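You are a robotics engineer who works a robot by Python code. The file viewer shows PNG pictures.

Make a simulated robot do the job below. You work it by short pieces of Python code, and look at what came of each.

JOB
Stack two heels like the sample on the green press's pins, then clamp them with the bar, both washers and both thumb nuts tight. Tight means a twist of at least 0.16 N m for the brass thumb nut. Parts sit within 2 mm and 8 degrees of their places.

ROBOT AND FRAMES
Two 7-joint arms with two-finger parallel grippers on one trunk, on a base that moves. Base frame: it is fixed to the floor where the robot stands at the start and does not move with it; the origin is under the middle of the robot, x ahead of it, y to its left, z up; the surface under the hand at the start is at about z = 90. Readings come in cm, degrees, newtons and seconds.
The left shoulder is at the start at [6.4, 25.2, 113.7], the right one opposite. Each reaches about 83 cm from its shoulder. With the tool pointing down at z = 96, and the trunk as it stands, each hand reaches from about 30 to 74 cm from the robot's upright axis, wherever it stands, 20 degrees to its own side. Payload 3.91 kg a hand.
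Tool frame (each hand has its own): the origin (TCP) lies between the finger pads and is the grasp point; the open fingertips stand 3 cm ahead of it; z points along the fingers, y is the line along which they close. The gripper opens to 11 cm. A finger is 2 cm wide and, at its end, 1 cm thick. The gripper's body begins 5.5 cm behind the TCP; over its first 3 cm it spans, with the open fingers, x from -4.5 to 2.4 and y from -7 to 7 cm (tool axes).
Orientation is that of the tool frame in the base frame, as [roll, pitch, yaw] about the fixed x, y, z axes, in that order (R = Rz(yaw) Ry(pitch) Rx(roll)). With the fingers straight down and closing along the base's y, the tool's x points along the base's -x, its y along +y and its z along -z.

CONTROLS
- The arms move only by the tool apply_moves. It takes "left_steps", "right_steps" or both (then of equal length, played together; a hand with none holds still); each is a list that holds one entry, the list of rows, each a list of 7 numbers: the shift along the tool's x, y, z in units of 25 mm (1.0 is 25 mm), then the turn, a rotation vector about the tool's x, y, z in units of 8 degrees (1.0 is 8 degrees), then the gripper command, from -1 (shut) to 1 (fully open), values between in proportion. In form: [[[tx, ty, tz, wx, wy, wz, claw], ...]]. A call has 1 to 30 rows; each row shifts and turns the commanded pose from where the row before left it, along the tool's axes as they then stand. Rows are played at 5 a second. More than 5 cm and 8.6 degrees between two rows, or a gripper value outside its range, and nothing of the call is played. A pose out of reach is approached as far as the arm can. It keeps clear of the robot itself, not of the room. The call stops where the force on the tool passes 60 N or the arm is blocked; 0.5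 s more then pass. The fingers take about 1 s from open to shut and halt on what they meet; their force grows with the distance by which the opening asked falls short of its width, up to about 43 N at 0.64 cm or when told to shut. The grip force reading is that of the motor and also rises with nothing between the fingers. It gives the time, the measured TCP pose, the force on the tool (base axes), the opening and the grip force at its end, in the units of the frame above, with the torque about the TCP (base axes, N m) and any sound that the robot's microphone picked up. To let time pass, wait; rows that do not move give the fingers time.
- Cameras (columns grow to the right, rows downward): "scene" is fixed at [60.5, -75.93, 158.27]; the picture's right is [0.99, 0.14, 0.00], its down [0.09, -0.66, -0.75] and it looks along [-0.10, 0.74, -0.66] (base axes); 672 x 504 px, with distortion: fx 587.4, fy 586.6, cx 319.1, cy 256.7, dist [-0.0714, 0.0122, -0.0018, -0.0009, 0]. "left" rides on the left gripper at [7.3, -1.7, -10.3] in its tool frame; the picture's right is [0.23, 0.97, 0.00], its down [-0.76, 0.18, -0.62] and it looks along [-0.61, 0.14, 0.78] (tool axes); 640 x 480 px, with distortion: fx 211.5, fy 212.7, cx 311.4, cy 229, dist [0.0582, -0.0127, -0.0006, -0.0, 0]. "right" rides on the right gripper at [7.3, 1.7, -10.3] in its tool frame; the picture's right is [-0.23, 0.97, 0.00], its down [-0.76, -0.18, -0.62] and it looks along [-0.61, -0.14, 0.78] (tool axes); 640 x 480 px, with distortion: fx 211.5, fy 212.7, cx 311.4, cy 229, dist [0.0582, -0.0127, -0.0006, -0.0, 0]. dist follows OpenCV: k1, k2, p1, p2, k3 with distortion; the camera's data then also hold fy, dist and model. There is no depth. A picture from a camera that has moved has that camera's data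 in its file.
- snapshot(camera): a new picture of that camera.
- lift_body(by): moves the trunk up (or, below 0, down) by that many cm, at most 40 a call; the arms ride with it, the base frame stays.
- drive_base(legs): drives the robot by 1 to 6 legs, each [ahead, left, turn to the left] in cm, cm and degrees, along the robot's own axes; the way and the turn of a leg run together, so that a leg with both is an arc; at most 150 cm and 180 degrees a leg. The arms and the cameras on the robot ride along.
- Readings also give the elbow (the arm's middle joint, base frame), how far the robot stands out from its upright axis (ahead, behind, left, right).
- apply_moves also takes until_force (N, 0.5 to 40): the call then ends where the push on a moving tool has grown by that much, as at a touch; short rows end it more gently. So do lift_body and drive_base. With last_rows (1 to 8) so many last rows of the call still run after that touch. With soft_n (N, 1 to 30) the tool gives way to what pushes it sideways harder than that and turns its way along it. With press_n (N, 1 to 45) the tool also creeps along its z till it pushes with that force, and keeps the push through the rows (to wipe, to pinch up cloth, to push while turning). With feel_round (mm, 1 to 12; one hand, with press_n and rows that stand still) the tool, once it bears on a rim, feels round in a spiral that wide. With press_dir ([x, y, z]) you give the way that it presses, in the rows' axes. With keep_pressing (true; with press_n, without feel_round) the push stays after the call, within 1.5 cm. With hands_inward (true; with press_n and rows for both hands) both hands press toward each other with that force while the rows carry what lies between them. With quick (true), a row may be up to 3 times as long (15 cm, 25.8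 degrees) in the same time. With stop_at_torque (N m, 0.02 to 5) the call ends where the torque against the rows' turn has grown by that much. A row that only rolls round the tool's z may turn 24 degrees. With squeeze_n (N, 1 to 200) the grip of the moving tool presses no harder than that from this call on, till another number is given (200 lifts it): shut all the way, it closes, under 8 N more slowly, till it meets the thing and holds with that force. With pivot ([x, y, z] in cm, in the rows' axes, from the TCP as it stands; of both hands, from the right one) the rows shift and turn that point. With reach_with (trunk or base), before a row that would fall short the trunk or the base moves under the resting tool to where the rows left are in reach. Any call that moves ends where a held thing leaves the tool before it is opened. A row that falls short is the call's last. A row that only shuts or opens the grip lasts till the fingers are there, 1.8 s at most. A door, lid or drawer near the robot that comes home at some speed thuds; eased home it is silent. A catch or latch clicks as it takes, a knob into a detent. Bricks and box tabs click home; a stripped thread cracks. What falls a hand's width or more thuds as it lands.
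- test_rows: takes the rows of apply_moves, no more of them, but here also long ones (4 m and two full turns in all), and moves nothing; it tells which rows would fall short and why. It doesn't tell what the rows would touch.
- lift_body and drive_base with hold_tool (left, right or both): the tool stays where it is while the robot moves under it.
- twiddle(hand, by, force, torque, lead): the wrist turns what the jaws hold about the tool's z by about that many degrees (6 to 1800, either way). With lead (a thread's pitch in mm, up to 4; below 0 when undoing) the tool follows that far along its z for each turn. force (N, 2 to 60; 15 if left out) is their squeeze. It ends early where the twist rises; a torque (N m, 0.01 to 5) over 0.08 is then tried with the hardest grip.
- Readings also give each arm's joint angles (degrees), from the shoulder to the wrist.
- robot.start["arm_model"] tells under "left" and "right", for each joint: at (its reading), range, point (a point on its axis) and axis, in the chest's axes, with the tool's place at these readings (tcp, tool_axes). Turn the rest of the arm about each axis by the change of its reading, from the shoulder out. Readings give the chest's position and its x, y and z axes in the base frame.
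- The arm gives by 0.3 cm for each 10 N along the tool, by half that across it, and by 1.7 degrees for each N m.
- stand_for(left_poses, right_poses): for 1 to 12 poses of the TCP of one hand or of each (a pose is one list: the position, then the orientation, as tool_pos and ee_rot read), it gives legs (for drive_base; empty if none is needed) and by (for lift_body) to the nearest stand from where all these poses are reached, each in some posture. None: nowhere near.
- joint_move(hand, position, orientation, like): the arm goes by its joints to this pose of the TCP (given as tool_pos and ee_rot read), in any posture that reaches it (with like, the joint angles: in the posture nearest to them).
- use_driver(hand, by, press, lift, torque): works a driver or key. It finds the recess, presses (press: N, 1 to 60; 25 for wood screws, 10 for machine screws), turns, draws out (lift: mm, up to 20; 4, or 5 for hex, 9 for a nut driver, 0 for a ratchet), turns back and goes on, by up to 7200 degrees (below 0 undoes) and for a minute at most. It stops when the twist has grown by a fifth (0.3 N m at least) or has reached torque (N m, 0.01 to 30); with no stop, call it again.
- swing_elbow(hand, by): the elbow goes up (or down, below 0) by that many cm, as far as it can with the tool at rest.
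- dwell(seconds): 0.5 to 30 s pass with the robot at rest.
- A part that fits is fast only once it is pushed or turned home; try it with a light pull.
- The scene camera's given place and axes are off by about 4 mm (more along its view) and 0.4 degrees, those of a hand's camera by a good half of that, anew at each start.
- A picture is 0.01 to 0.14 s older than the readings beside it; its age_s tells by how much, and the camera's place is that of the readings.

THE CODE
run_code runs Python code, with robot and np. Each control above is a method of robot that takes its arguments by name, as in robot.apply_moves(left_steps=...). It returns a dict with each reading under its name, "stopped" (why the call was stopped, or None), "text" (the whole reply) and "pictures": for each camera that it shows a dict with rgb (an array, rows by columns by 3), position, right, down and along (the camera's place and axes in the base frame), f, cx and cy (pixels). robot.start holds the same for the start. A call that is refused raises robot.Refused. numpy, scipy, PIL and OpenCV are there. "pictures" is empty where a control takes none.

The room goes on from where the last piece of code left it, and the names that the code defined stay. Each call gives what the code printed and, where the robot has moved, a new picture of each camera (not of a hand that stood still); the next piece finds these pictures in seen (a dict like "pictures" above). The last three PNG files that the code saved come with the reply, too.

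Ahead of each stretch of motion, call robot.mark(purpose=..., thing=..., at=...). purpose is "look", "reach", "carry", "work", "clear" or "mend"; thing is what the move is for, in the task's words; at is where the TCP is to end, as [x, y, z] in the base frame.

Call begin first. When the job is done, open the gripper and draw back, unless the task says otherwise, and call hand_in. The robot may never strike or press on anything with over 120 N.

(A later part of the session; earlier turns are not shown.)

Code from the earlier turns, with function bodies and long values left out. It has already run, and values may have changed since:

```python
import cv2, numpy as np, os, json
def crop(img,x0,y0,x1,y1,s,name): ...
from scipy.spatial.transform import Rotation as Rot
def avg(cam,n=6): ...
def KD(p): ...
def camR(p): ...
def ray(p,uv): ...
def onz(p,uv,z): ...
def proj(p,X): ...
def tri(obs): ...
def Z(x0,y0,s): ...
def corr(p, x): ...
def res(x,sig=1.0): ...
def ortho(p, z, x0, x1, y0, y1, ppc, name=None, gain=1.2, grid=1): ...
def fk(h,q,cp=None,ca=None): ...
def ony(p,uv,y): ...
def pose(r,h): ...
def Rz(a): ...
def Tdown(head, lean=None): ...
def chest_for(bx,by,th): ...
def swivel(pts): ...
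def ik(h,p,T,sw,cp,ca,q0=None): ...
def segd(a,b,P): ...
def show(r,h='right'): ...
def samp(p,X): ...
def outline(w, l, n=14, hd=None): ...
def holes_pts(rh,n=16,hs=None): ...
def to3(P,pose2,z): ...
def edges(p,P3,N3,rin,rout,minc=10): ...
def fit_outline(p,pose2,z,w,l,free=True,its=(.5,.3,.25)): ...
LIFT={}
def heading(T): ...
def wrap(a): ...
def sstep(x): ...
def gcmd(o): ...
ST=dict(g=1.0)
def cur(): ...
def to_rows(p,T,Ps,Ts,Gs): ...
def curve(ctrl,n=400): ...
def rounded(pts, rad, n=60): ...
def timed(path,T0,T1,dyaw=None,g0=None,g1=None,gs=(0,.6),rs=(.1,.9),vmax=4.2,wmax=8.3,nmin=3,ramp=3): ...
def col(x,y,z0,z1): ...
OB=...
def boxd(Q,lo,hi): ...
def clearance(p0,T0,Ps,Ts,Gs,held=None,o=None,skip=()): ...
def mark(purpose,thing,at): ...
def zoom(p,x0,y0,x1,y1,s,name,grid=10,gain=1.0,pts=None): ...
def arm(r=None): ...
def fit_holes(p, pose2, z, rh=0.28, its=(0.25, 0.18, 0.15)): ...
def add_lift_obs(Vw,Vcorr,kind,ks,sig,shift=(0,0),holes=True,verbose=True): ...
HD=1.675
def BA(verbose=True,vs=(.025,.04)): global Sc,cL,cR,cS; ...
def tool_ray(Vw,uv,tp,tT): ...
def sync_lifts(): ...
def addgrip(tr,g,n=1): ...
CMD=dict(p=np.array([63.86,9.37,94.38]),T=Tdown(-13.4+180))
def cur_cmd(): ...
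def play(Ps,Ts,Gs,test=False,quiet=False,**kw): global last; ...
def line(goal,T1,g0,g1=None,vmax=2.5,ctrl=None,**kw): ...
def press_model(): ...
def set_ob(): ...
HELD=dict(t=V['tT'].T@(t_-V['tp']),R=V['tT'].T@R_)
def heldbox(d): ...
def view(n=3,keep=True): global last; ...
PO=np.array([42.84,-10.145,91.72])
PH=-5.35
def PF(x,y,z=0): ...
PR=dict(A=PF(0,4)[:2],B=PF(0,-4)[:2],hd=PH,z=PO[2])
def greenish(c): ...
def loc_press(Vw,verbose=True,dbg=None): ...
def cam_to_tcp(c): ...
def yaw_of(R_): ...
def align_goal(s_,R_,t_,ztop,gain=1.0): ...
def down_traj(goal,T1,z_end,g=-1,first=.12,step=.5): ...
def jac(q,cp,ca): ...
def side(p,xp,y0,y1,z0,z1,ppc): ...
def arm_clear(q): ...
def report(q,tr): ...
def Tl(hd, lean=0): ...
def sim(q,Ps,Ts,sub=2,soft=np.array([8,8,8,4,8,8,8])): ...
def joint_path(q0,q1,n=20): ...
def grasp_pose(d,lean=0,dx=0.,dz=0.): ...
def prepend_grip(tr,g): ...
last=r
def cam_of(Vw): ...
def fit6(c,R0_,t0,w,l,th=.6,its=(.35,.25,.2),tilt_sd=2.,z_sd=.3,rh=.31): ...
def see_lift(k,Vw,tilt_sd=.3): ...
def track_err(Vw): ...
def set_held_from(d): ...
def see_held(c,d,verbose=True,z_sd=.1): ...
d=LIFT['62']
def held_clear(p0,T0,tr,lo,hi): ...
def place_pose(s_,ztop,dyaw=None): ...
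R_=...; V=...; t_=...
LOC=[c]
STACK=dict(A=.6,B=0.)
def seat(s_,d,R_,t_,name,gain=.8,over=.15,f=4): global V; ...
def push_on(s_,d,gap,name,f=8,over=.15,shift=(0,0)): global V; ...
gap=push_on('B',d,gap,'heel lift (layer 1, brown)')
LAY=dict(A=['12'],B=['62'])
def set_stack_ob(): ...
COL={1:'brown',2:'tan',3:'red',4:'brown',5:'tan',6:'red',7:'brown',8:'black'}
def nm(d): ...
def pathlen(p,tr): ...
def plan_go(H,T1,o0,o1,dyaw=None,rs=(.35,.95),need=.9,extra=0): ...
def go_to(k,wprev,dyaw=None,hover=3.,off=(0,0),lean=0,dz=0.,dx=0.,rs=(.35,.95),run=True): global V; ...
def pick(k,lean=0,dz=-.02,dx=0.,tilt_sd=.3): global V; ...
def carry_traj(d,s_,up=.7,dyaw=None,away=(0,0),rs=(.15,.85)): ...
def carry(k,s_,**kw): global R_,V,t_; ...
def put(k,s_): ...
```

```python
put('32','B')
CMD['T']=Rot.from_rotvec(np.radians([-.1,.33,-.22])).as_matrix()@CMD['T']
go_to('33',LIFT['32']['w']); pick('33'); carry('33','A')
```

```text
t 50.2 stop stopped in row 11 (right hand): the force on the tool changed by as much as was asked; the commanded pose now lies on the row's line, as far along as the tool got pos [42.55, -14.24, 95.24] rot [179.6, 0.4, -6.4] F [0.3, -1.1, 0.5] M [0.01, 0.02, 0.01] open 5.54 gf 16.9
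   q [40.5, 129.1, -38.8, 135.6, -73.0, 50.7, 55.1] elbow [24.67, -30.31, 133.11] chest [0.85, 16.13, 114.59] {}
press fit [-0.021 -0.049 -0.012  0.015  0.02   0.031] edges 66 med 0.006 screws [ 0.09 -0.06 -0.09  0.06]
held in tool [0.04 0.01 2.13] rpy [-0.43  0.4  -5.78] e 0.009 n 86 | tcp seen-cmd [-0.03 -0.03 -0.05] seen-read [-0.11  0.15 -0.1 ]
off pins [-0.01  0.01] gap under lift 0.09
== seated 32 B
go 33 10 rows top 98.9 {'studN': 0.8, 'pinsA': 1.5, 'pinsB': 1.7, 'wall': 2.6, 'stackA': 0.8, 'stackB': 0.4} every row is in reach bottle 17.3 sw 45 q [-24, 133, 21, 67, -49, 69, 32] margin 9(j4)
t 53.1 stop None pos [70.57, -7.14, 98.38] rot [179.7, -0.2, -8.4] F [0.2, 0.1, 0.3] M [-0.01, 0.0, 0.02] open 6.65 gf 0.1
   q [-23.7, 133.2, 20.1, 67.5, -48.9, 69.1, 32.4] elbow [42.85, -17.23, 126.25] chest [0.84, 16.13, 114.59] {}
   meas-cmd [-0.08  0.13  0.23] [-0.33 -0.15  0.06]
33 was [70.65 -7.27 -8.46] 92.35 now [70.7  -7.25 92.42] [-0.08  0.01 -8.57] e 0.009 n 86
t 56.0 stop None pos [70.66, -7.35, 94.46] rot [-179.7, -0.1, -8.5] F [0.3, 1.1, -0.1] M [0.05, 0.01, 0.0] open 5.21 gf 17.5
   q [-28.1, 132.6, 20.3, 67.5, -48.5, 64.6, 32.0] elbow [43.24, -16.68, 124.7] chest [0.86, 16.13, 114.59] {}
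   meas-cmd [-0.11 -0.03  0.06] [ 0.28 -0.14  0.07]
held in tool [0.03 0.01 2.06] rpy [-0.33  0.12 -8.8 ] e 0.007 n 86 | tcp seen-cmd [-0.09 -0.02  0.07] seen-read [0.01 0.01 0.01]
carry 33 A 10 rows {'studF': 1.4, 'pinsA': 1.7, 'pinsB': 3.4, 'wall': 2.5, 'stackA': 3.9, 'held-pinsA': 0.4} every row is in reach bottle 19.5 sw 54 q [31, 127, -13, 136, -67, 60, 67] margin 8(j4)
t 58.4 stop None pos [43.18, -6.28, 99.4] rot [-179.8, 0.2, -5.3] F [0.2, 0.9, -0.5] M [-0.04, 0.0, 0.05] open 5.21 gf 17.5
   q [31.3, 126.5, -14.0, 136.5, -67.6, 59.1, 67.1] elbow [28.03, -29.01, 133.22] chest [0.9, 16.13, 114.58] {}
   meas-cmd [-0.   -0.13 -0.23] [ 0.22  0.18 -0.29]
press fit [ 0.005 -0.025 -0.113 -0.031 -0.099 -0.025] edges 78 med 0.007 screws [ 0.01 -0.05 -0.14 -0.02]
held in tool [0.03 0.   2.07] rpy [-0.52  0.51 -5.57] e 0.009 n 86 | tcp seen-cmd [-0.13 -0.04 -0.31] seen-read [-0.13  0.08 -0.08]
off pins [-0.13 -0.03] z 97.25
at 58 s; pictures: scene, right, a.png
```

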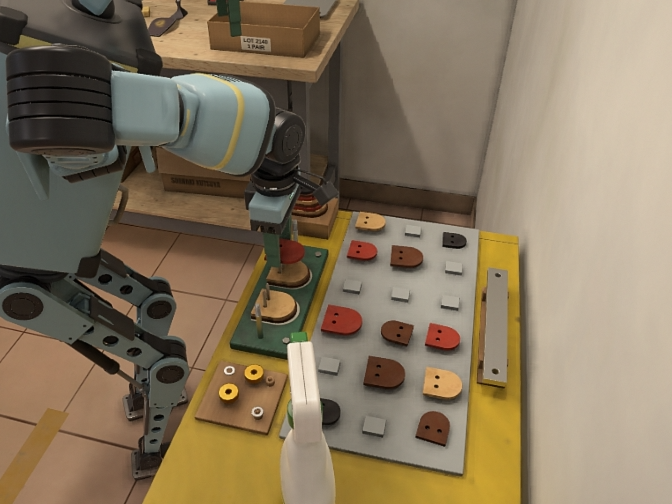

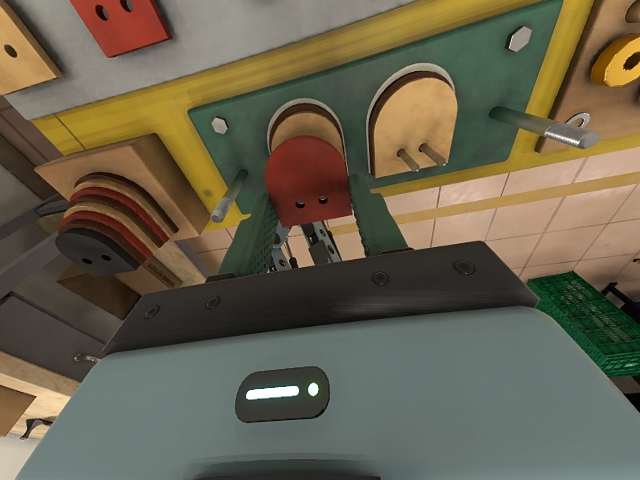

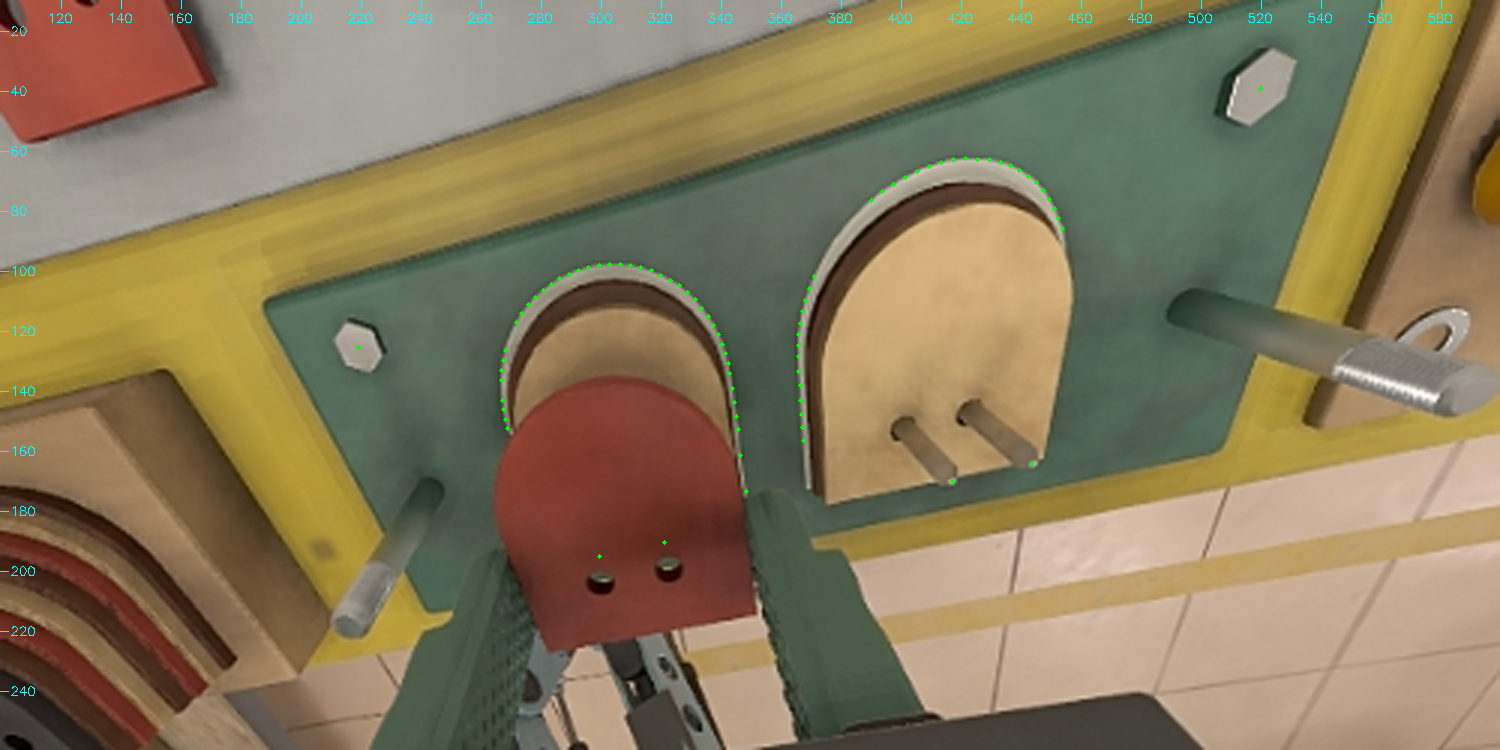

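```python
def seat(s_,d,R_,t_,name,gain=.8,over=.15,f=4):
    global V
    goal,T1=align_goal(s_,R_,t_,PO[2]+STACK[s_]+d['t'],gain=gain)
    air=t_[2]-d['t']-PO[2]-4.55
    tr=down_traj(goal,T1,goal[2]-over,first=float(np.clip(air-.45,.08,.5))); mark('carry',name,goal)
    p,T=cur_cmd(); rows=to_rows(p,T,*tr)
    r=robot.apply_moves(right_steps=[rows],until_force=f); globals()['last']=r; show(r)
    V=view(); c=loc_press(V); LOC.append(c); tp=cam_to_tcp(c)[0]
    CMD['p']=tr[0][-1].copy(); CMD['T']=T1
    if r['stopped']: CMD['p'][2]=(tp[2]+cur()[0][2])/2
    R2,t2,E=see_held(c,d); gap=t2[2]-d['t']-PO[2]-STACK[s_]
    print('off pins',np.round(t2[:2]-PR[s_],2),'gap under lift',round(gap,2)); return gap
put('33','A'); go_to('41',LIFT['33']['w']); pick('41'); carry('41','B',up=.9)
```

```text
t 60.7 stop None pos [43.35, -6.2, 95.89] rot [-179.7, 0.1, -4.8] F [-0.2, 0.5, -0.7] M [0.01, -0.02, 0.03] open 5.21 gf 17.4
   q [24.9, 124.4, -14.2, 136.7, -74.4, 55.0, 70.4] elbow [29.84, -28.5, 131.65] chest [0.89, 16.13, 114.58] {}
press fit [ 0.075  0.023 -0.065 -0.055 -0.121 -0.091] edges 75 med 0.006 screws [ 0.05  0.02 -0.13 -0.02]
held in tool [0.04 0.03 1.9 ] rpy [-2.09  3.86 -3.9 ] e 0.016 n 86 | tcp seen-cmd [-0.02 -0.    0.01] seen-read [-0.08  0.07 -0.08]
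off pins [0.1  0.01] gap under lift 0.38
Traceback (most recent call last):
  File "code44", line 14, in <module>
    put('33','A'); go_to('41',LIFT['33']['w']); pick('41'); carry('41','B',up=.9)
    ~~~^^^^^^^^^^
  File "code41", line 63, in put
    else: raise RuntimeError('not seated')
          ^^^^^^^^^^^^^^^^^^^^^^^^^^^^^^^^
RuntimeError: not seated
at 61 s; pictures: scene, right
```

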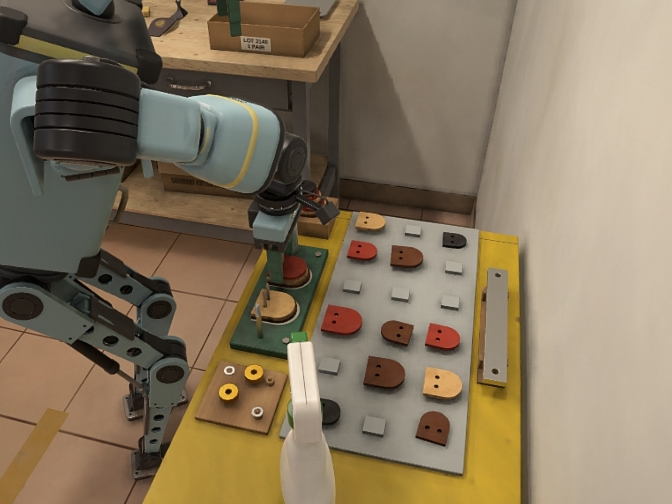

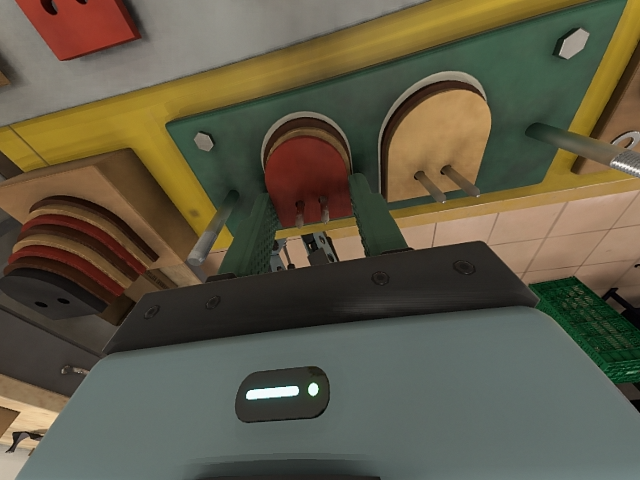

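```python
def seat(s_,d,R_,t_,name,gain=.8,over=.15,f=4):
    global V
    goal,T1=align_goal(s_,R_,t_,PO[2]+STACK[s_]+d['t'],gain=gain)
    goal[2]=.3*goal[2]+.7*(PO[2]+STACK[s_]+d['t']-(T1@HELD['t'])[2])
    air=t_[2]-d['t']-PO[2]-4.55
    tr=down_traj(goal,T1,goal[2]-over,first=float(np.clip(air-.45,.08,.5))); mark('carry',name,goal)
    p,T=cur_cmd(); rows=to_rows(p,T,*tr)
    r=robot.apply_moves(right_steps=[rows],until_force=f); globals()['last']=r; show(r)
    V=view(); c=loc_press(V); LOC.append(c); tp,tT=cam_to_tcp(c)
    CMD['p']=tr[0][-1].copy(); CMD['T']=T1
    if r['stopped']: CMD['p'][2]=(tp[2]+cur()[0][2])/2
    t1=tp+tT@HELD['t']; H0=dict(HELD); R2,t2,E=see_held(c,d); HELD.update(H0)
    gap=t1[2]-d['t']-PO[2]-STACK[s_]
    print('off pins',np.round(t1[:2]-PR[s_],2),'gap under lift',round(gap,2),'slip',np.round(t2-t1,2))
    return gap if np.linalg.norm(t2-t1)<.35 else 9
def done(k,s_):
    d=LIFT[k]; d['done']=True; LAY[s_].append(k); STACK[s_]+=d['t']; set_stack_ob(); print('== seated',k,s_)
done('33','A'); go_to('41',LIFT['33']['w']); pick('41'); carry('41','B',up=.9)
```

```text
== seated 33 A
go 41 6 rows top 99.0 {'studF': 0.8, 'pinsA': 1.1, 'pinsB': 1.4, 'stackA': 0.5, 'stackB': 1.1} every row is in reach bottle 14.7 sw 57 q [31, 119, -22, 112, -67, 65, 43] margin 8(j4)
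t 62.8 stop None pos [53.13, -15.65, 98.15] rot [-180.0, 0.0, -5.4] F [-0.2, 0.0, 0.1] M [0.0, 0.0, -0.01] open 6.32 gf 0.0
   q [31.3, 119.3, -22.4, 112.6, -67.1, 64.8, 43.3] elbow [29.23, -30.6, 128.99] chest [0.89, 16.14, 114.58] {}
   meas-cmd [-0.27 -0.29  0.  ] [ 0.   -0.   -0.24]
41 was [ 53.4  -15.36  -5.16] 92.35 now [ 53.44 -15.41  92.43] [-0.   -0.05 -5.35] e 0.007 n 86
t 65.0 stop None pos [53.4, -15.37, 94.49] rot [-180.0, 0.0, -5.4] F [-0.5, 0.9, 0.3] M [-0.04, -0.02, 0.0] open 5.26 gf 16.7
   q [26.4, 116.3, -21.7, 112.6, -71.3, 61.3, 45.7] elbow [30.57, -30.93, 127.5] chest [0.9, 16.14, 114.58] {}
   meas-cmd [-0.2  -0.11 -0.09] [ 0.   -0.   -0.05]
held in tool [0.08 0.01 2.11] rpy [-0.07  0.15 -5.23] e 0.007 n 86 | tcp seen-cmd [-0.23 -0.03 -0.11] seen-read [-0.03  0.08 -0.02]
Traceback (most recent call last):
  File "code45", line 19, in <module>
    done('33','A'); go_to('41',LIFT['33']['w']); pick('41'); carry('41','B',up=.9)
                                                             ~~~~~^^^^^^^^^^^^^^^^
  File "code41", line 54, in carry
    d=LIFT[k]; tr,goal,cl=carry_traj(d,s_,**kw); t=play(*tr,test=True); rep=report(last['right_joint angles'],tr)[0]
                          ~~~~~~~~~~^^^^^^^^^^^
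  File "code41", line 51, in carry_traj
    raise RuntimeError(('no path',cl,hc))
RuntimeError: ('no path', {'studN': 1.5, 'pinsA': 3.5, 'pinsB': 1.8, 'stackA': 4.0}, {'held-pinsB': 0.6})
at 65 s; pictures: scene, right
```

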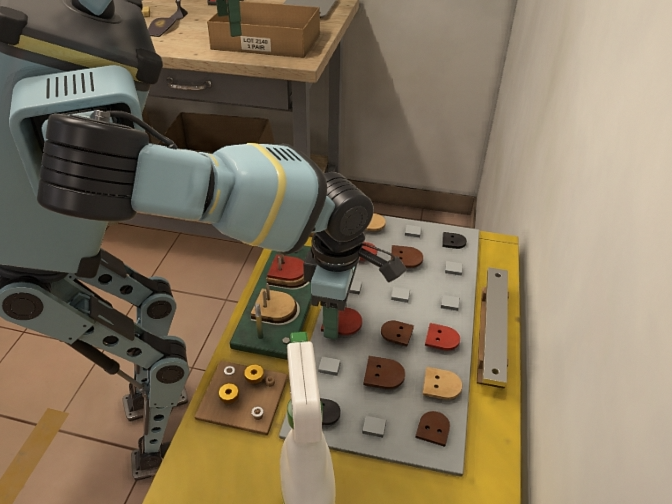

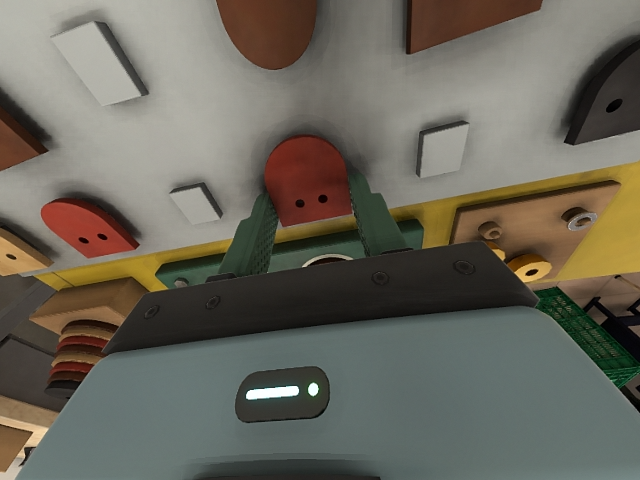

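```python
UP=.89
carry('41','B',up=UP); put('41','B'); go_to('22',LIFT['41']['w']); pick('22'); carry('22','A',up=UP)
```

```text
carry 41 B 6 rows {'studN': 1.5, 'pinsA': 3.5, 'pinsB': 1.8, 'stackA': 4.0, 'held-pinsB': 0.6} every row is in reach bottle 14.2 sw 52 q [49, 132, -37, 135, -66, 58, 50] margin 9(j4)
t 66.7 stop None pos [42.25, -14.24, 99.86] rot [-180.0, 0.0, -5.4] F [-0.3, 0.2, -1.0] M [-0.01, -0.01, 0.0] open 5.26 gf 16.5
   q [48.9, 131.9, -37.1, 135.4, -65.5, 58.6, 49.8] elbow [21.2, -31.0, 133.98] chest [0.91, 16.13, 114.58] {}
   meas-cmd [-0.14 -0.13 -0.01] [ 0. -0. -0.]
press fit [-0.011  0.018  0.028 -0.007  0.021  0.09 ] edges 64 med 0.005 screws [ 0.09 -0.1  -0.03  0.08]
held in tool [0.08 0.01 2.11] rpy [-0.16  0.11 -5.21] e 0.006 n 86 | tcp seen-cmd [-0.26  0.01  0.03] seen-read [-0.12  0.14  0.04]
off pins [-0.26  0.01] z 97.79
t 69.3 stop stopped in row 9 (right hand): the force on the tool changed by as much as was asked; the commanded pose now lies on the row's line, as far along as the tool got pos [42.51, -14.05, 95.88] rot [179.7, 0.0, -5.3] F [0.3, -0.9, 0.1] M [0.02, 0.04, 0.03] open 5.26 gf 16.9
   q [43.4, 128.0, -39.1, 135.8, -73.5, 53.2, 54.5] elbow [23.91, -31.04, 132.7] chest [0.89, 16.13, 114.58] {}
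press fit [0.001 0.085 0.03  0.001 0.019 0.087] edges 65 med 0.008 screws [ 0.12 -0.07 -0.1   0.07]
held in tool [0.08 0.02 2.05] rpy [-1.09  1.62 -4.85] e 0.014 n 86 | tcp seen-cmd [-0.12  0.08 -0.07] seen-read [-0.03  0.01 -0.14]
off pins [0.09 0.06] gap under lift 0.11 slip [ 0.   -0.01  0.06]
== seated 41 B
go 22 9 rows top 99.0 {'studN': 0.9, 'pinsA': 1.0, 'pinsB': 1.0, 'stackA': 1.0, 'stackB': 0.4} every row is in reach bottle 19.4 sw 48 q [-16, 134, 22, 91, -56, 64, 45] margin 9(j4)
t 72.0 stop None pos [62.9, 0.97, 97.94] rot [-179.9, -0.2, -0.5] F [-0.7, 0.5, -0.7] M [-0.02, 0.02, 0.02] open 6.33 gf 0.2
   q [-16.1, 134.3, 21.1, 90.9, -55.4, 62.7, 45.2] elbow [41.1, -17.18, 129.75] chest [0.88, 16.12, 114.62] {}
   meas-cmd [ 0.16  0.17 -0.21] [ 0.1  -0.2  -0.41]
22 was [62.74  0.8  -0.09] 92.35 now [62.83  0.85 92.39] [-0.06 -0.07 -0.22] e 0.007 n 86
t 74.2 stop None pos [62.8, 0.6, 94.66] rot [-179.9, -0.2, -0.5] F [-0.3, 1.1, -0.1] M [0.0, 0.01, 0.0] open 4.91 gf 16.8
   q [-19.6, 134.2, 20.3, 91.5, -56.8, 58.4, 45.8] elbow [41.84, -16.76, 128.11] chest [0.89, 16.13, 114.62] {}
   meas-cmd [ 0.03 -0.14  0.02] [ 0.1  -0.2  -0.28]
held in tool [0.03 0.01 2.28] rpy [-0.86  0.38  0.17] e 0.008 n 86 | tcp seen-cmd [ 0.01 -0.06 -0.02] seen-read [-0.02  0.08 -0.04]
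carry 22 A 9 rows {'studF': 1.4, 'pinsA': 1.7, 'pinsB': 3.7, 'stackA': 3.7, 'held-studF': 2.0, 'held-pinsA': 0.6} every row is in reach bottle 21.2 sw 58 q [33, 124, -13, 136, -68, 63, 69] margin 8(j4)
t 76.5 stop None pos [43.31, -6.14, 99.84] rot [-179.8, 0.1, -5.8] F [-0.2, -0.4, 0.0] M [0.02, 0.0, 0.0] open 4.91 gf 17.5
   q [32.8, 123.2, -12.4, 136.1, -68.8, 63.5, 69.1] elbow [28.46, -29.83, 131.53] chest [0.82, 16.12, 114.57] {}
   meas-cmd [ 0.13  0.01 -0.2 ] [0.21 0.08 0.11]
press fit [ 0.102 -0.012  0.003 -0.025 -0.086  0.035] edges 78 med 0.008 screws [ 0.05 -0.   -0.13  0.03]
held in tool [0.03 0.01 2.29] rpy [-1.11  0.6  -5.22] e 0.01 n 86 | tcp seen-cmd [ 0.01  0.1  -0.34] seen-read [-0.12  0.08 -0.13]
off pins [0.  0.1] z 97.42
at 76 s; pictures: scene, right, a.png
```

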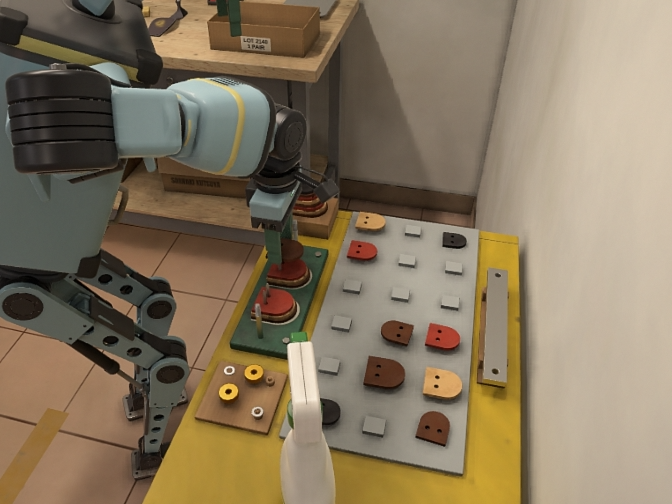

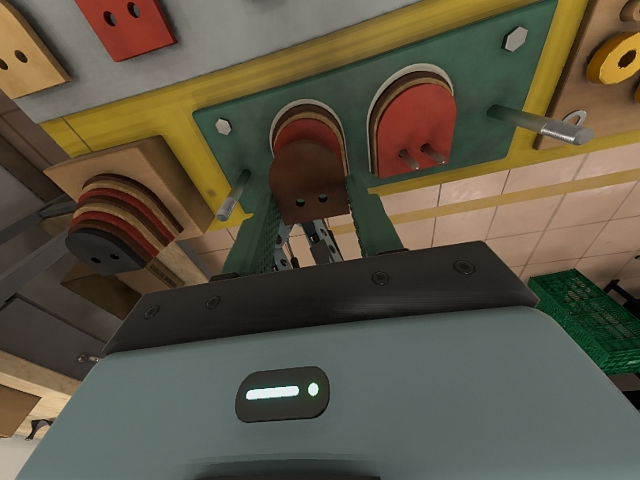

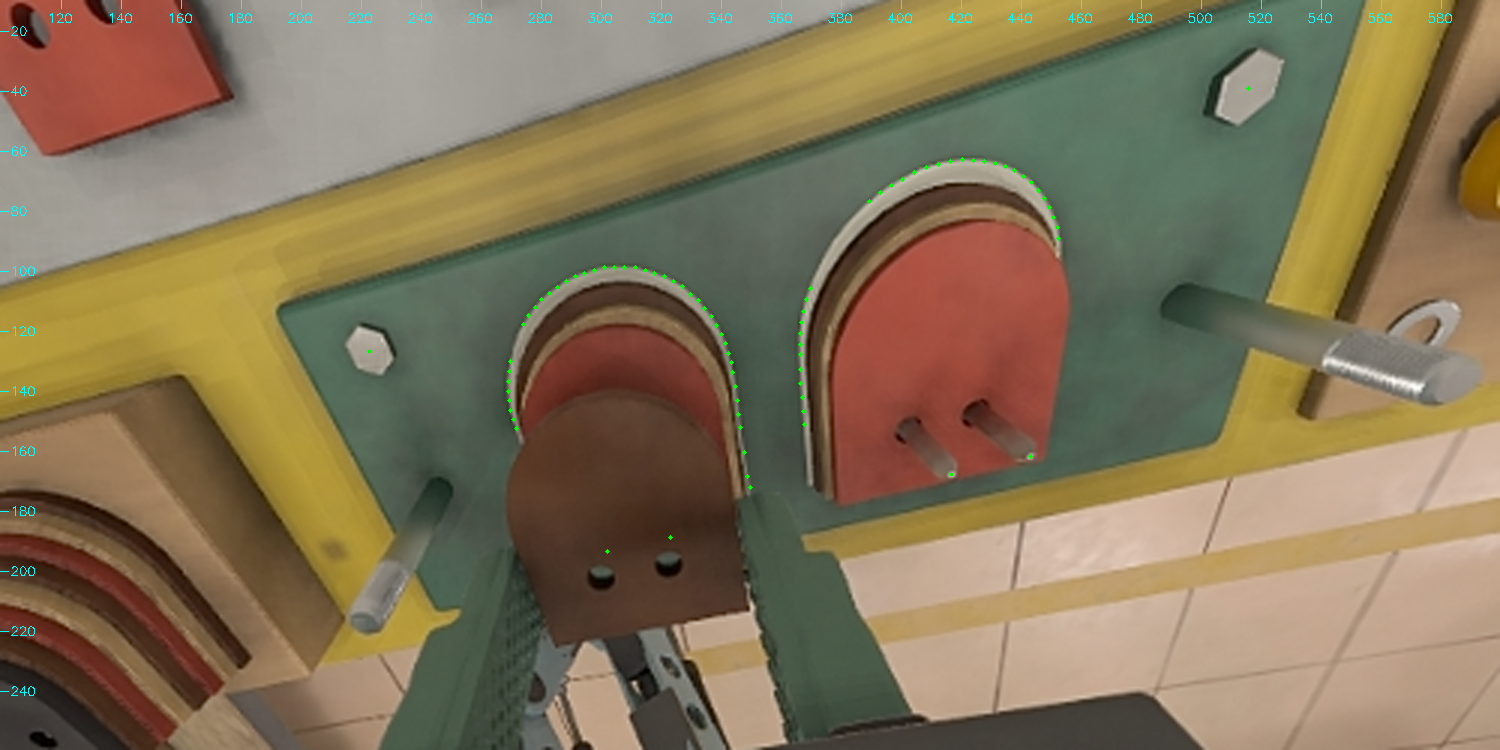

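```python
put('22','A'); go_to('52',LIFT['22']['w']); pick('52'); carry('52','B',up=UP); put('52','B')
go_to('11',LIFT['52']['w']); pick('11'); carry('11','A',up=UP)
```

```text
t 78.6 stop None pos [43.23, -6.13, 96.38] rot [-179.7, -0.1, -5.8] F [2.2, 1.8, 1.1] M [0.06, -0.09, 0.0] open 4.91 gf 17.2
   q [28.7, 121.1, -14.6, 137.1, -75.5, 59.4, 72.1] elbow [29.76, -30.06, 130.61] chest [0.8, 16.14, 114.58] {}
press fit [-0.051 -0.052 -0.034  0.025  0.046  0.016] edges 74 med 0.005 screws [ 0.1  -0.01]
held in tool [0.05 0.01 2.26] rpy [-0.54  0.12 -5.77] e 0.012 n 86 | tcp seen-cmd [-0.03  0.01 -0.04] seen-read [-0.08 -0.09 -0.01]
off pins [-0.03 -0.06] gap under lift -0.04 slip [ 0.02 -0.01  0.03]
== seated 22 A
go 52 9 rows top 99.0 {'studF': 1.2, 'pinsA': 1.2, 'pinsB': 1.5, 'stackA': 0.3, 'stackB': 1.3} every row is in reach bottle 6.8 sw 65 q [26, 110, -16, 87, -69, 75, 24] margin 8(j4)
t 81.3 stop None pos [60.37, -24.62, 98.26] rot [180.0, 0.0, -4.1] F [-0.4, 0.4, 1.0] M [0.0, 0.0, -0.03] open 6.0 gf 0.1
   q [27.2, 110.1, -17.2, 87.9, -68.6, 75.0, 23.7] elbow [31.2, -31.88, 124.15] chest [0.8, 16.11, 114.58] {}
   meas-cmd [-0.28 -0.17  0.11] [-0.   -0.   -0.11]
52 was [ 60.65 -24.45  -3.99] 92.35 now [ 60.71 -24.41  92.35] [-0.21  0.   -3.66] e 0.008 n 86
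t 83.4 stop None pos [60.81, -24.36, 94.47] rot [-179.9, -0.1, -3.6] F [0.4, 0.4, -0.2] M [0.01, 0.03, 0.0] open 4.9 gf 16.8
   q [22.5, 106.9, -15.5, 87.8, -71.5, 71.6, 24.4] elbow [32.25, -31.94, 122.44] chest [0.8, 16.11, 114.58] {}
   meas-cmd [-0.05 -0.02  0.01] [ 0.09 -0.11  0.06]
held in tool [-0.01  0.01  2.11] rpy [ 0.38  0.11 -3.66] e 0.008 n 86 | tcp seen-cmd [-0.13 -0.04 -0.02] seen-read [-0.08 -0.02 -0.03]
carry 52 B 9 rows {'studN': 1.4, 'pinsA': 3.6, 'pinsB': 1.6, 'stackA': 3.6, 'stackB': 3.5, 'held-studN': 2.1, 'held-pinsB': 0.6} every row is in reach bottle 6.4 sw 54 q [50, 130, -37, 135, -67, 60, 51] margin 9(j4)
t 85.6 stop None pos [42.41, -14.25, 99.78] rot [179.9, -0.4, -5.2] F [-0.2, 0.6, 0.3] M [-0.01, -0.01, -0.03] open 4.9 gf 16.7
   q [49.9, 131.0, -37.7, 135.2, -66.6, 59.2, 50.0] elbow [21.29, -31.17, 133.3] chest [0.8, 16.11, 114.58] {}
   meas-cmd [-0.06 -0.13 -0.09] [-0.14 -0.39 -0.02]
press fit [-0.083 -0.015 -0.022  0.016  0.024  0.093] edges 64 med 0.005 screws [ 0.11 -0.08 -0.    0.05]
held in tool [0.   0.02 2.09] rpy [ 0.11 -0.52 -5.24] e 0.011 n 86 | tcp seen-cmd [-0.13 -0.11 -0.14] seen-read [-0.07  0.02 -0.05]
off pins [-0.12 -0.12] z 97.64
t 88.0 stop stopped in row 8 (right hand): the force on the tool changed by as much as was asked; the commanded pose now lies on the row's line, as far along as the tool got pos [42.56, -14.09, 96.41] rot [179.9, -0.4, -5.2] F [1.1, -0.6, 0.2] M [-0.01, -0.02, -0.02] open 4.9 gf 16.7
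   q [45.7, 128.0, -39.5, 135.9, -72.9, 54.8, 54.0] elbow [23.28, -31.38, 132.34] chest [0.8, 16.12, 114.57] {}
press fit [-0.073 -0.024  0.093  0.026  0.059  0.111] edges 61 med 0.007 screws [ 0.13 -0.1  -0.06  0.07]
held in tool [0.01 0.02 2.08] rpy [ 0.19 -0.28 -5.28] e 0.011 n 86 | tcp seen-cmd [-0.11 -0.03 -0.04] seen-read [-0.11  0.04 -0.08]
off pins [-0.01  0.05] gap under lift 0.12 slip [ 0.01 -0.    0.01]
== seated 52 B
go 11 10 rows top 99.6 {'studN': 1.2, 'studF': 3.5, 'pinsA': 1.4, 'pinsB': 0.9, 'sample': 3.7, 'stackA': 1.1, 'stackB': 0.3} every row is in reach bottle 19.8 sw 50 q [-18, 139, 31, 103, -60, 62, 70] margin 8(j2)
t 90.9 stop None pos [55.89, 9.72, 98.34] rot [-179.9, 0.1, -6.1] F [-0.1, -0.3, -0.3] M [-0.01, -0.01, 0.0] open 5.99 gf 0.1
   q [-19.3, 136.9, 34.2, 103.1, -62.2, 64.0, 71.8] elbow [42.28, -14.92, 129.51] chest [0.81, 16.11, 114.56] {}
   meas-cmd [-0.14 -0.01  0.19] [ 0.11  0.09 -0.14]
11 was [56.03  9.73 -5.96] 92.35 now [56.01  9.78 92.37] [-0.07  0.16 -5.38] e 0.007 n 86
t 93.2 stop None pos [56.01, 9.63, 94.58] rot [-179.8, 0.1, -5.5] F [-0.5, 1.2, 0.6] M [0.02, -0.01, -0.03] open 4.56 gf 16.6
   q [-25.6, 135.5, 36.6, 103.1, -67.4, 61.9, 73.7] elbow [43.27, -14.88, 126.89] chest [0.8, 16.11, 114.61] {}
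   meas-cmd [-0.12 -0.18  0.11] [ 0.21  0.08 -0.12]
held in tool [0.08 0.01 2.16] rpy [-0.96  0.36 -5.1 ] e 0.007 n 86 | tcp seen-cmd [-0.14 -0.16  0.1 ] seen-read [-0.02  0.01 -0.  ]
carry 11 A 9 rows {'studF': 1.2, 'pinsA': 1.5, 'pinsB': 3.8, 'stackA': 3.0, 'stackB': 3.8, 'held-studF': 1.5, 'held-pinsA': 0.6} every row is in reach bottle 14.1 sw 102 q [19, 84, 23, 136, -84, 104, 79] margin 8(j4)
t 95.4 stop None pos [43.03, -6.04, 100.22] rot [-180.0, -0.4, -6.0] F [0.6, -0.4, -0.8] M [0.0, 0.01, -0.02] open 4.56 gf 16.9
   q [20.5, 84.4, 21.4, 136.6, -83.2, 104.2, 79.8] elbow [31.63, -34.14, 110.99] chest [0.81, 16.11, 114.54] {}
   meas-cmd [-0.11  0.11  0.3 ] [-0.04 -0.4  -0.12]
press fit [ 0.045  0.098  0.077 -0.046 -0.041 -0.05 ] edges 81 med 0.007 screws [ 0.07  0.04 -0.13 -0.01]
held in tool [0.07 0.01 2.16] rpy [-0.97  0.47 -5.3 ] e 0.007 n 86 | tcp seen-cmd [-0.16  0.22  0.07] seen-read [-0.06  0.12 -0.23]
off pins [-0.16  0.22] z 97.83
at 95 s; pictures: scene, right, a.png
```

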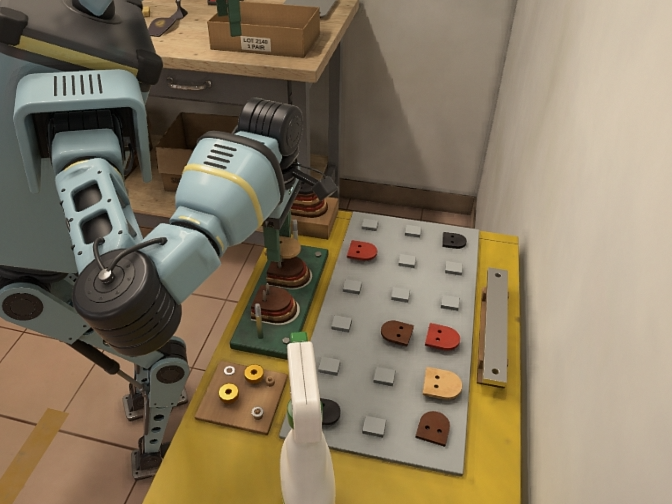

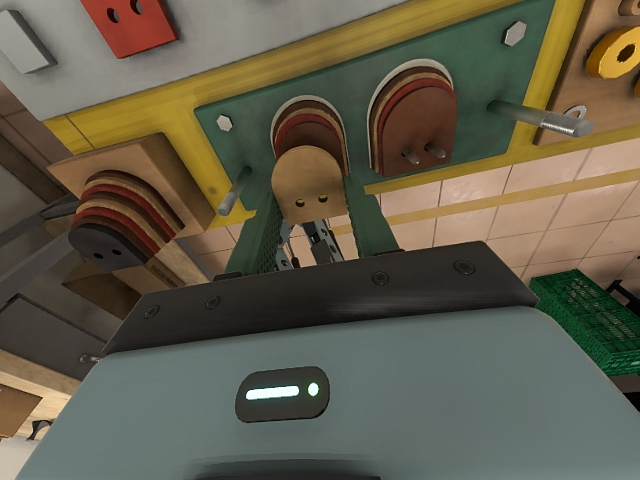

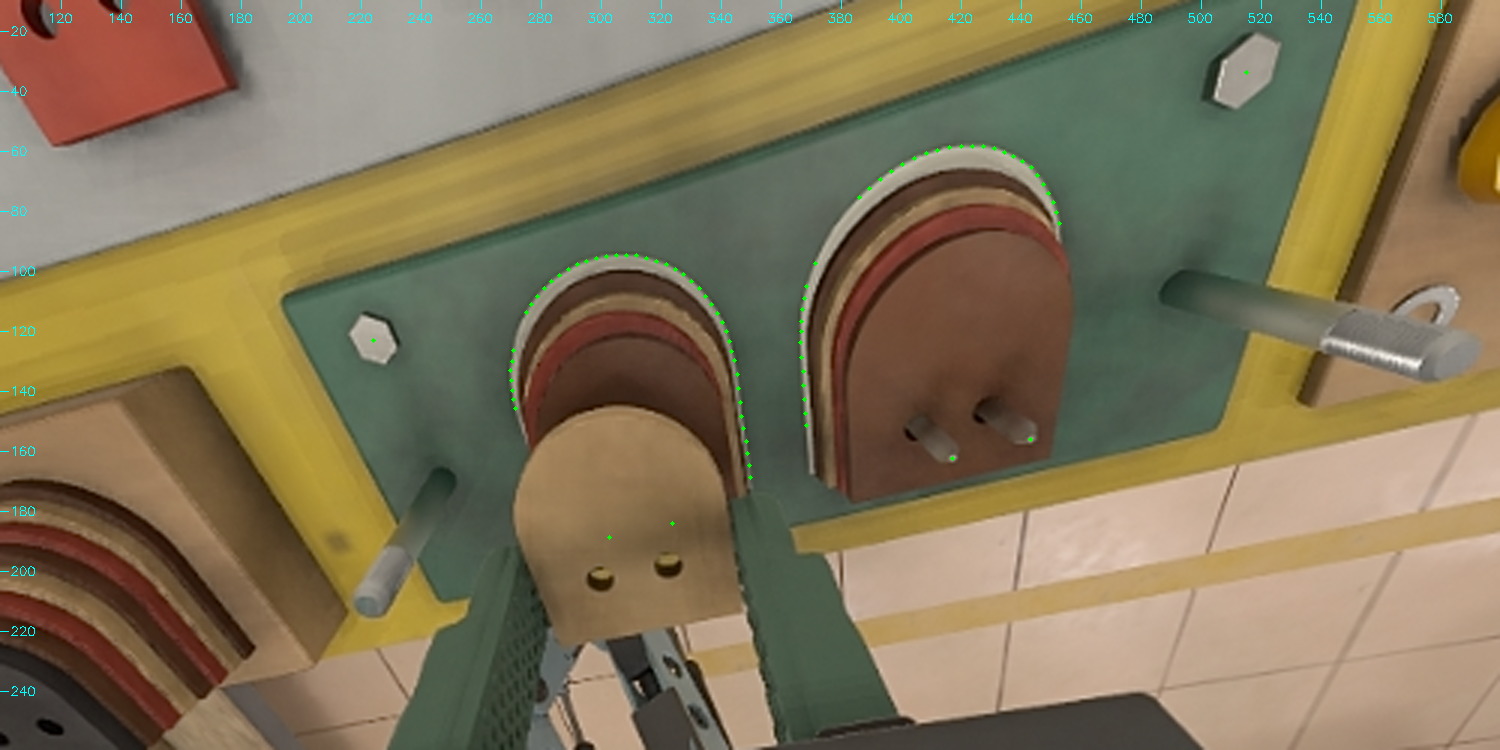

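```python
put('11','A'); go_to('53',LIFT['11']['w']); pick('53'); carry('53','B',up=UP); put('53','B')
go_to('21',LIFT['53']['w']); pick('21'); carry('21','A',up=UP)
```

```text
t 97.5 stop stopped in row 7 (right hand): the force on the tool changed by as much as was asked; the commanded pose now lies on the row's line, as far along as the tool got pos [43.14, -6.16, 97.44] rot [-179.9, -0.3, -6.1] F [0.8, 3.2, 0.9] M [0.13, -0.05, 0.03] open 4.56 gf 16.9
   q [16.1, 80.2, 22.1, 137.0, -88.7, 104.3, 78.2] elbow [31.11, -33.69, 108.43] chest [0.82, 16.16, 114.57] {}
press fit [-0.04   0.005 -0.068  0.013 -0.017  0.039] edges 71 med 0.006 screws [0.09 0.06]
held in tool [ 0.09 -0.    2.05] rpy [-1.58  2.43 -6.21] e 0.013 n 86 | tcp seen-cmd [-0.11  0.11 -0.02] seen-read [ 0.01 -0.06 -0.04]
off pins [ 0.02 -0.07] gap under lift 0.51 slip [0.02 0.   0.12]
Traceback (most recent call last):
  File "code48", line 2, in <module>
    put('11','A'); go_to('53',LIFT['11']['w']); pick('53'); carry('53','B',up=UP); put('53','B')
    ~~~^^^^^^^^^^
  File "code41", line 63, in put
    else: raise RuntimeError('not seated')
          ^^^^^^^^^^^^^^^^^^^^^^^^^^^^^^^^
RuntimeError: not seated
at 97 s; pictures: scene, right
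```

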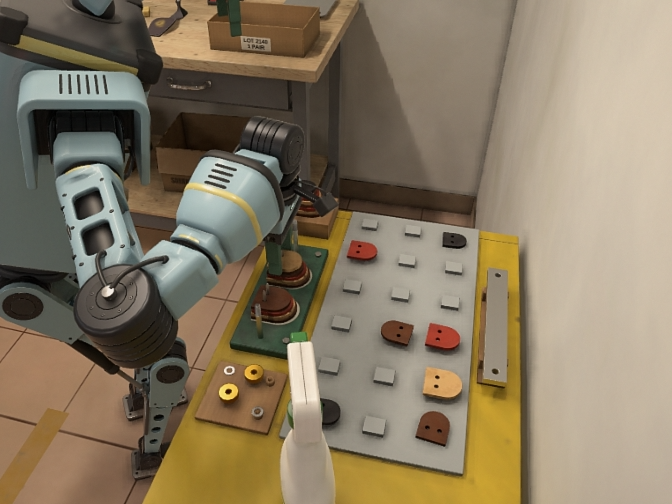

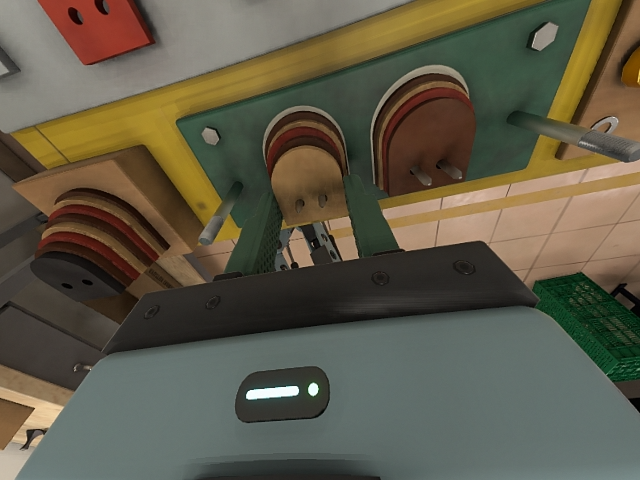

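```python
def push_on(s_,d,gap,name,f=8,over=.1):
    global V
    F=np.array(last['right_contact_force'][:2]); shift=np.clip(F*.03,-.12,.12)*(np.abs(F)>1.2)
    p,T=cur_cmd(); goal=p+[shift[0],shift[1],-gap]; tr=down_traj(goal,T,goal[2]-over,first=min(.4,gap/2)); mark('carry',name,goal)
    r=robot.apply_moves(right_steps=[to_rows(p,T,*tr)],until_force=f); globals()['last']=r; show(r)
    V=view(); c=loc_press(V); tp,tT=cam_to_tcp(c); CMD['p']=tr[0][-1].copy()
    if r['stopped']: CMD['p'][2]=(tp[2]+cur()[0][2])/2
    t1=tp+tT@HELD['t']; gap=t1[2]-d['t']-PO[2]-STACK[s_]
    print('off pins',np.round(t1[:2]-PR[s_],2),'gap under lift',round(gap,2)); return gap
def put(k,s_):
    d=LIFT[k]; gap=seat(s_,d,R_,t_,nm(d),gain=.6,f=9,over=.08)
    if gap<.3: done(k,s_)
    else: raise RuntimeError('not seated')
gap=push_on('A',LIFT['11'],.51,nm(LIFT['11'])); assert gap<.3; done('11','A')
go_to('53',LIFT['11']['w']); pick('53'); carry('53','B',up=UP); put('53','B')
go_to('21',LIFT['53']['w']); pick('21'); carry('21','A',up=UP)
```

```text
t 98.2 stop None pos [43.21, -6.14, 97.01] rot [-179.7, -0.4, -6.0] F [2.2, 6.8, 4.6] M [0.13, -0.04, 0.04] open 4.56 gf 16.3
   q [15.5, 79.4, 22.0, 137.2, -89.9, 104.4, 77.9] elbow [31.09, -33.97, 108.08] chest [0.83, 16.15, 114.42] {}
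press fit [-0.006 -0.017 -0.017  0.013  0.001  0.051] edges 73 med 0.004 screws [0.1  0.01]
off pins [-0.01 -0.07] gap under lift 0.03
== seated 11 A
go 53 11 rows top 99.0 {'studF': 1.3, 'pinsA': 1.0, 'pinsB': 1.7, 'wall': 2.7, 'stackA': 0.2, 'stackB': 1.2} every row is in reach bottle 7.9 sw 64 q [-17, 112, 24, 60, -65, 80, 14] margin 8(j6)
t 101.9 stop None pos [68.87, -25.17, 98.27] rot [-180.0, -0.1, -5.5] F [-0.5, 0.6, -0.2] M [0.0, -0.01, -0.01] open 5.69 gf 0.1
   q [-16.3, 111.9, 23.7, 61.0, -65.4, 79.6, 14.3] elbow [38.35, -26.87, 121.6] chest [0.79, 16.1, 114.44] {}
   meas-cmd [-0.02  0.08  0.12] [-0.01 -0.1  -0.11]
53 was [ 68.89 -25.25  -5.39] 92.35 now [ 68.96 -25.19  92.34] [ 0.08  0.15 -5.54] e 0.008 n 86
t 104.0 stop None pos [68.88, -25.3, 94.52] rot [179.9, -0.1, -5.6] F [0.2, -0.2, -0.3] M [0.02, -0.01, 0.01] open 4.59 gf 16.6
   q [-21.7, 111.7, 23.7, 60.8, -63.7, 74.5, 13.6] elbow [38.66, -26.6, 120.23] chest [0.78, 16.11, 114.44] {}
   meas-cmd [-0.14 -0.03  0.04] [-0.11 -0.09 -0.06]
held in tool [0.02 0.01 2.16] rpy [-0.34  0.41 -5.38] e 0.007 n 86 | tcp seen-cmd [-0.12 -0.01 -0.01] seen-read [ 0.02  0.01 -0.05]
carry 53 B 10 rows {'studN': 1.6, 'pinsA': 3.8, 'pinsB': 1.5, 'wall': 2.6, 'stackA': 3.4, 'stackB': 3.0, 'held-pinsB': 0.6} every row is in reach bottle 7.4 sw 104 q [-37, 73, 80, 135, -84, 106, 62] margin 1(j6)
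t 106.4 stop None pos [42.47, -13.99, 99.89] rot [179.9, -0.2, -5.6] F [0.6, 0.3, -0.7] M [-0.02, 0.03, 0.05] open 4.59 gf 16.6
   q [-13.0, 70.4, 61.3, 135.3, -87.0, 114.3, 63.8] elbow [25.15, -36.13, 106.0] chest [0.91, 15.99, 114.5] {}
   meas-cmd [ 0.02  0.13 -0.03] [-0.12 -0.19 -0.08]
press fit [-0.002 -0.019  0.024  0.     0.048  0.051] edges 60 med 0.006 screws [ 0.1  -0.05 -0.03  0.07]
held in tool [0.01 0.01 2.15] rpy [-0.59  0.42 -5.37] e 0.007 n 86 | tcp seen-cmd [-0.07  0.29 -0.1 ] seen-read [-0.09  0.16 -0.07]
off pins [-0.07  0.28] z 97.67
t 108.6 stop stopped in row 7 (right hand): the force on the tool changed by as much as was asked; the commanded pose now lies on the row's line, as far along as the tool got pos [42.55, -14.16, 96.97] rot [-180.0, -0.1, -5.5] F [-0.3, 3.6, 0.9] M [0.02, 0.01, 0.01] open 4.59 gf 17.2
   q [-27.9, 69.9, 67.4, 135.6, -90.4, 105.7, 61.1] elbow [23.26, -37.06, 107.6] chest [0.91, 16.04, 114.5] {}
press fit [-0.075  0.023  0.098  0.021  0.178  0.02 ] edges 64 med 0.006 screws [ 0.14 -0.12  0.02  0.02]
held in tool [0.02 0.   2.15] rpy [-0.8   0.75 -5.1 ] e 0.008 n 86 | tcp seen-cmd [-0.05  0.11 -0.02] seen-read [-0.1  -0.02 -0.05]
off pins [-0.   -0.06] gap under lift 0.05 slip [ 0.01  0.01 -0.  ]
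== seated 53 B
go 21 8 rows top 99.6 {'studN': 1.1, 'pinsA': 2.2, 'pinsB': 1.3, 'stackA': 1.3, 'stackB': 0.4} every row is in reach bottle 11.7 sw 81 q [-35, 112, 61, 109, -81, 85, 71] margin 8(j6)
t 111.0 stop None pos [55.29, 1.49, 98.37] rot [179.9, 0.0, -5.5] F [-0.6, 0.1, 0.2] M [0.01, 0.01, -0.01] open 5.67 gf 0.1
   q [-36.3, 111.9, 62.8, 109.4, -81.3, 85.2, 71.9] elbow [40.21, -25.49, 119.35] chest [0.7, 16.14, 114.89] {}
   meas-cmd [-0.11  0.14  0.22] [-0.1   0.01 -0.44]
21 was [55.4   1.35 -5.06] 92.35 now [55.47  1.35 92.42] [-0.05  0.03 -5.25] e 0.007 n 86
t 113.4 stop None pos [55.56, 1.37, 94.59] rot [-180.0, -0.1, -5.5] F [0.3, -0.2, 0.4] M [0.01, 0.04, -0.02] open 4.26 gf 16.7
   q [-39.4, 112.2, 59.9, 109.2, -84.2, 79.9, 71.8] elbow [40.57, -25.3, 118.78] chest [0.69, 16.14, 114.89] {}
   meas-cmd [-0.01  0.1   0.15] [-0.01 -0.1  -0.25]
held in tool [-0.04  0.01  2.11] rpy [-0.49  0.08 -4.98] e 0.009 n 86 | tcp seen-cmd [-0.05  0.05  0.06] seen-read [-0.04 -0.05 -0.09]
carry 21 A 7 rows {'studF': 1.2, 'pinsA': 1.3, 'pinsB': 3.9, 'stackA': 2.3, 'stackB': 3.5, 'held-studF': 1.6, 'held-pinsA': 0.6, 'held-stackA': 2.4} every row is in reach bottle 11.9 sw 96 q [-26, 88, 64, 136, -83, 99, 78] margin 8(j4)
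t 115.2 stop None pos [43.19, -6.11, 99.73] rot [-179.9, -0.2, -6.0] F [0.6, 0.3, 0.2] M [-0.04, -0.01, -0.01] open 4.26 gf 16.6
   q [-22.9, 87.4, 61.7, 136.3, -82.5, 99.3, 78.5] elbow [31.25, -34.06, 113.05] chest [0.93, 16.09, 114.44] {}
   meas-cmd [-0.06  0.05 -0.14] [ 0.08 -0.21 -0.1 ]
press fit [-0.017 -0.026  0.039 -0.035 -0.075 -0.07 ] edges 76 med 0.006 screws [ 0.05  0.05 -0.14  0.03]
held in tool [-0.07  0.    2.15] rpy [-0.26  0.22 -5.4 ] e 0.009 n 86 | tcp seen-cmd [-0.13  0.04 -0.27] seen-read [-0.07 -0.01 -0.13]
off pins [-0.16  0.06] z 97.44
at 115 s; pictures: scene, right, a.png
```

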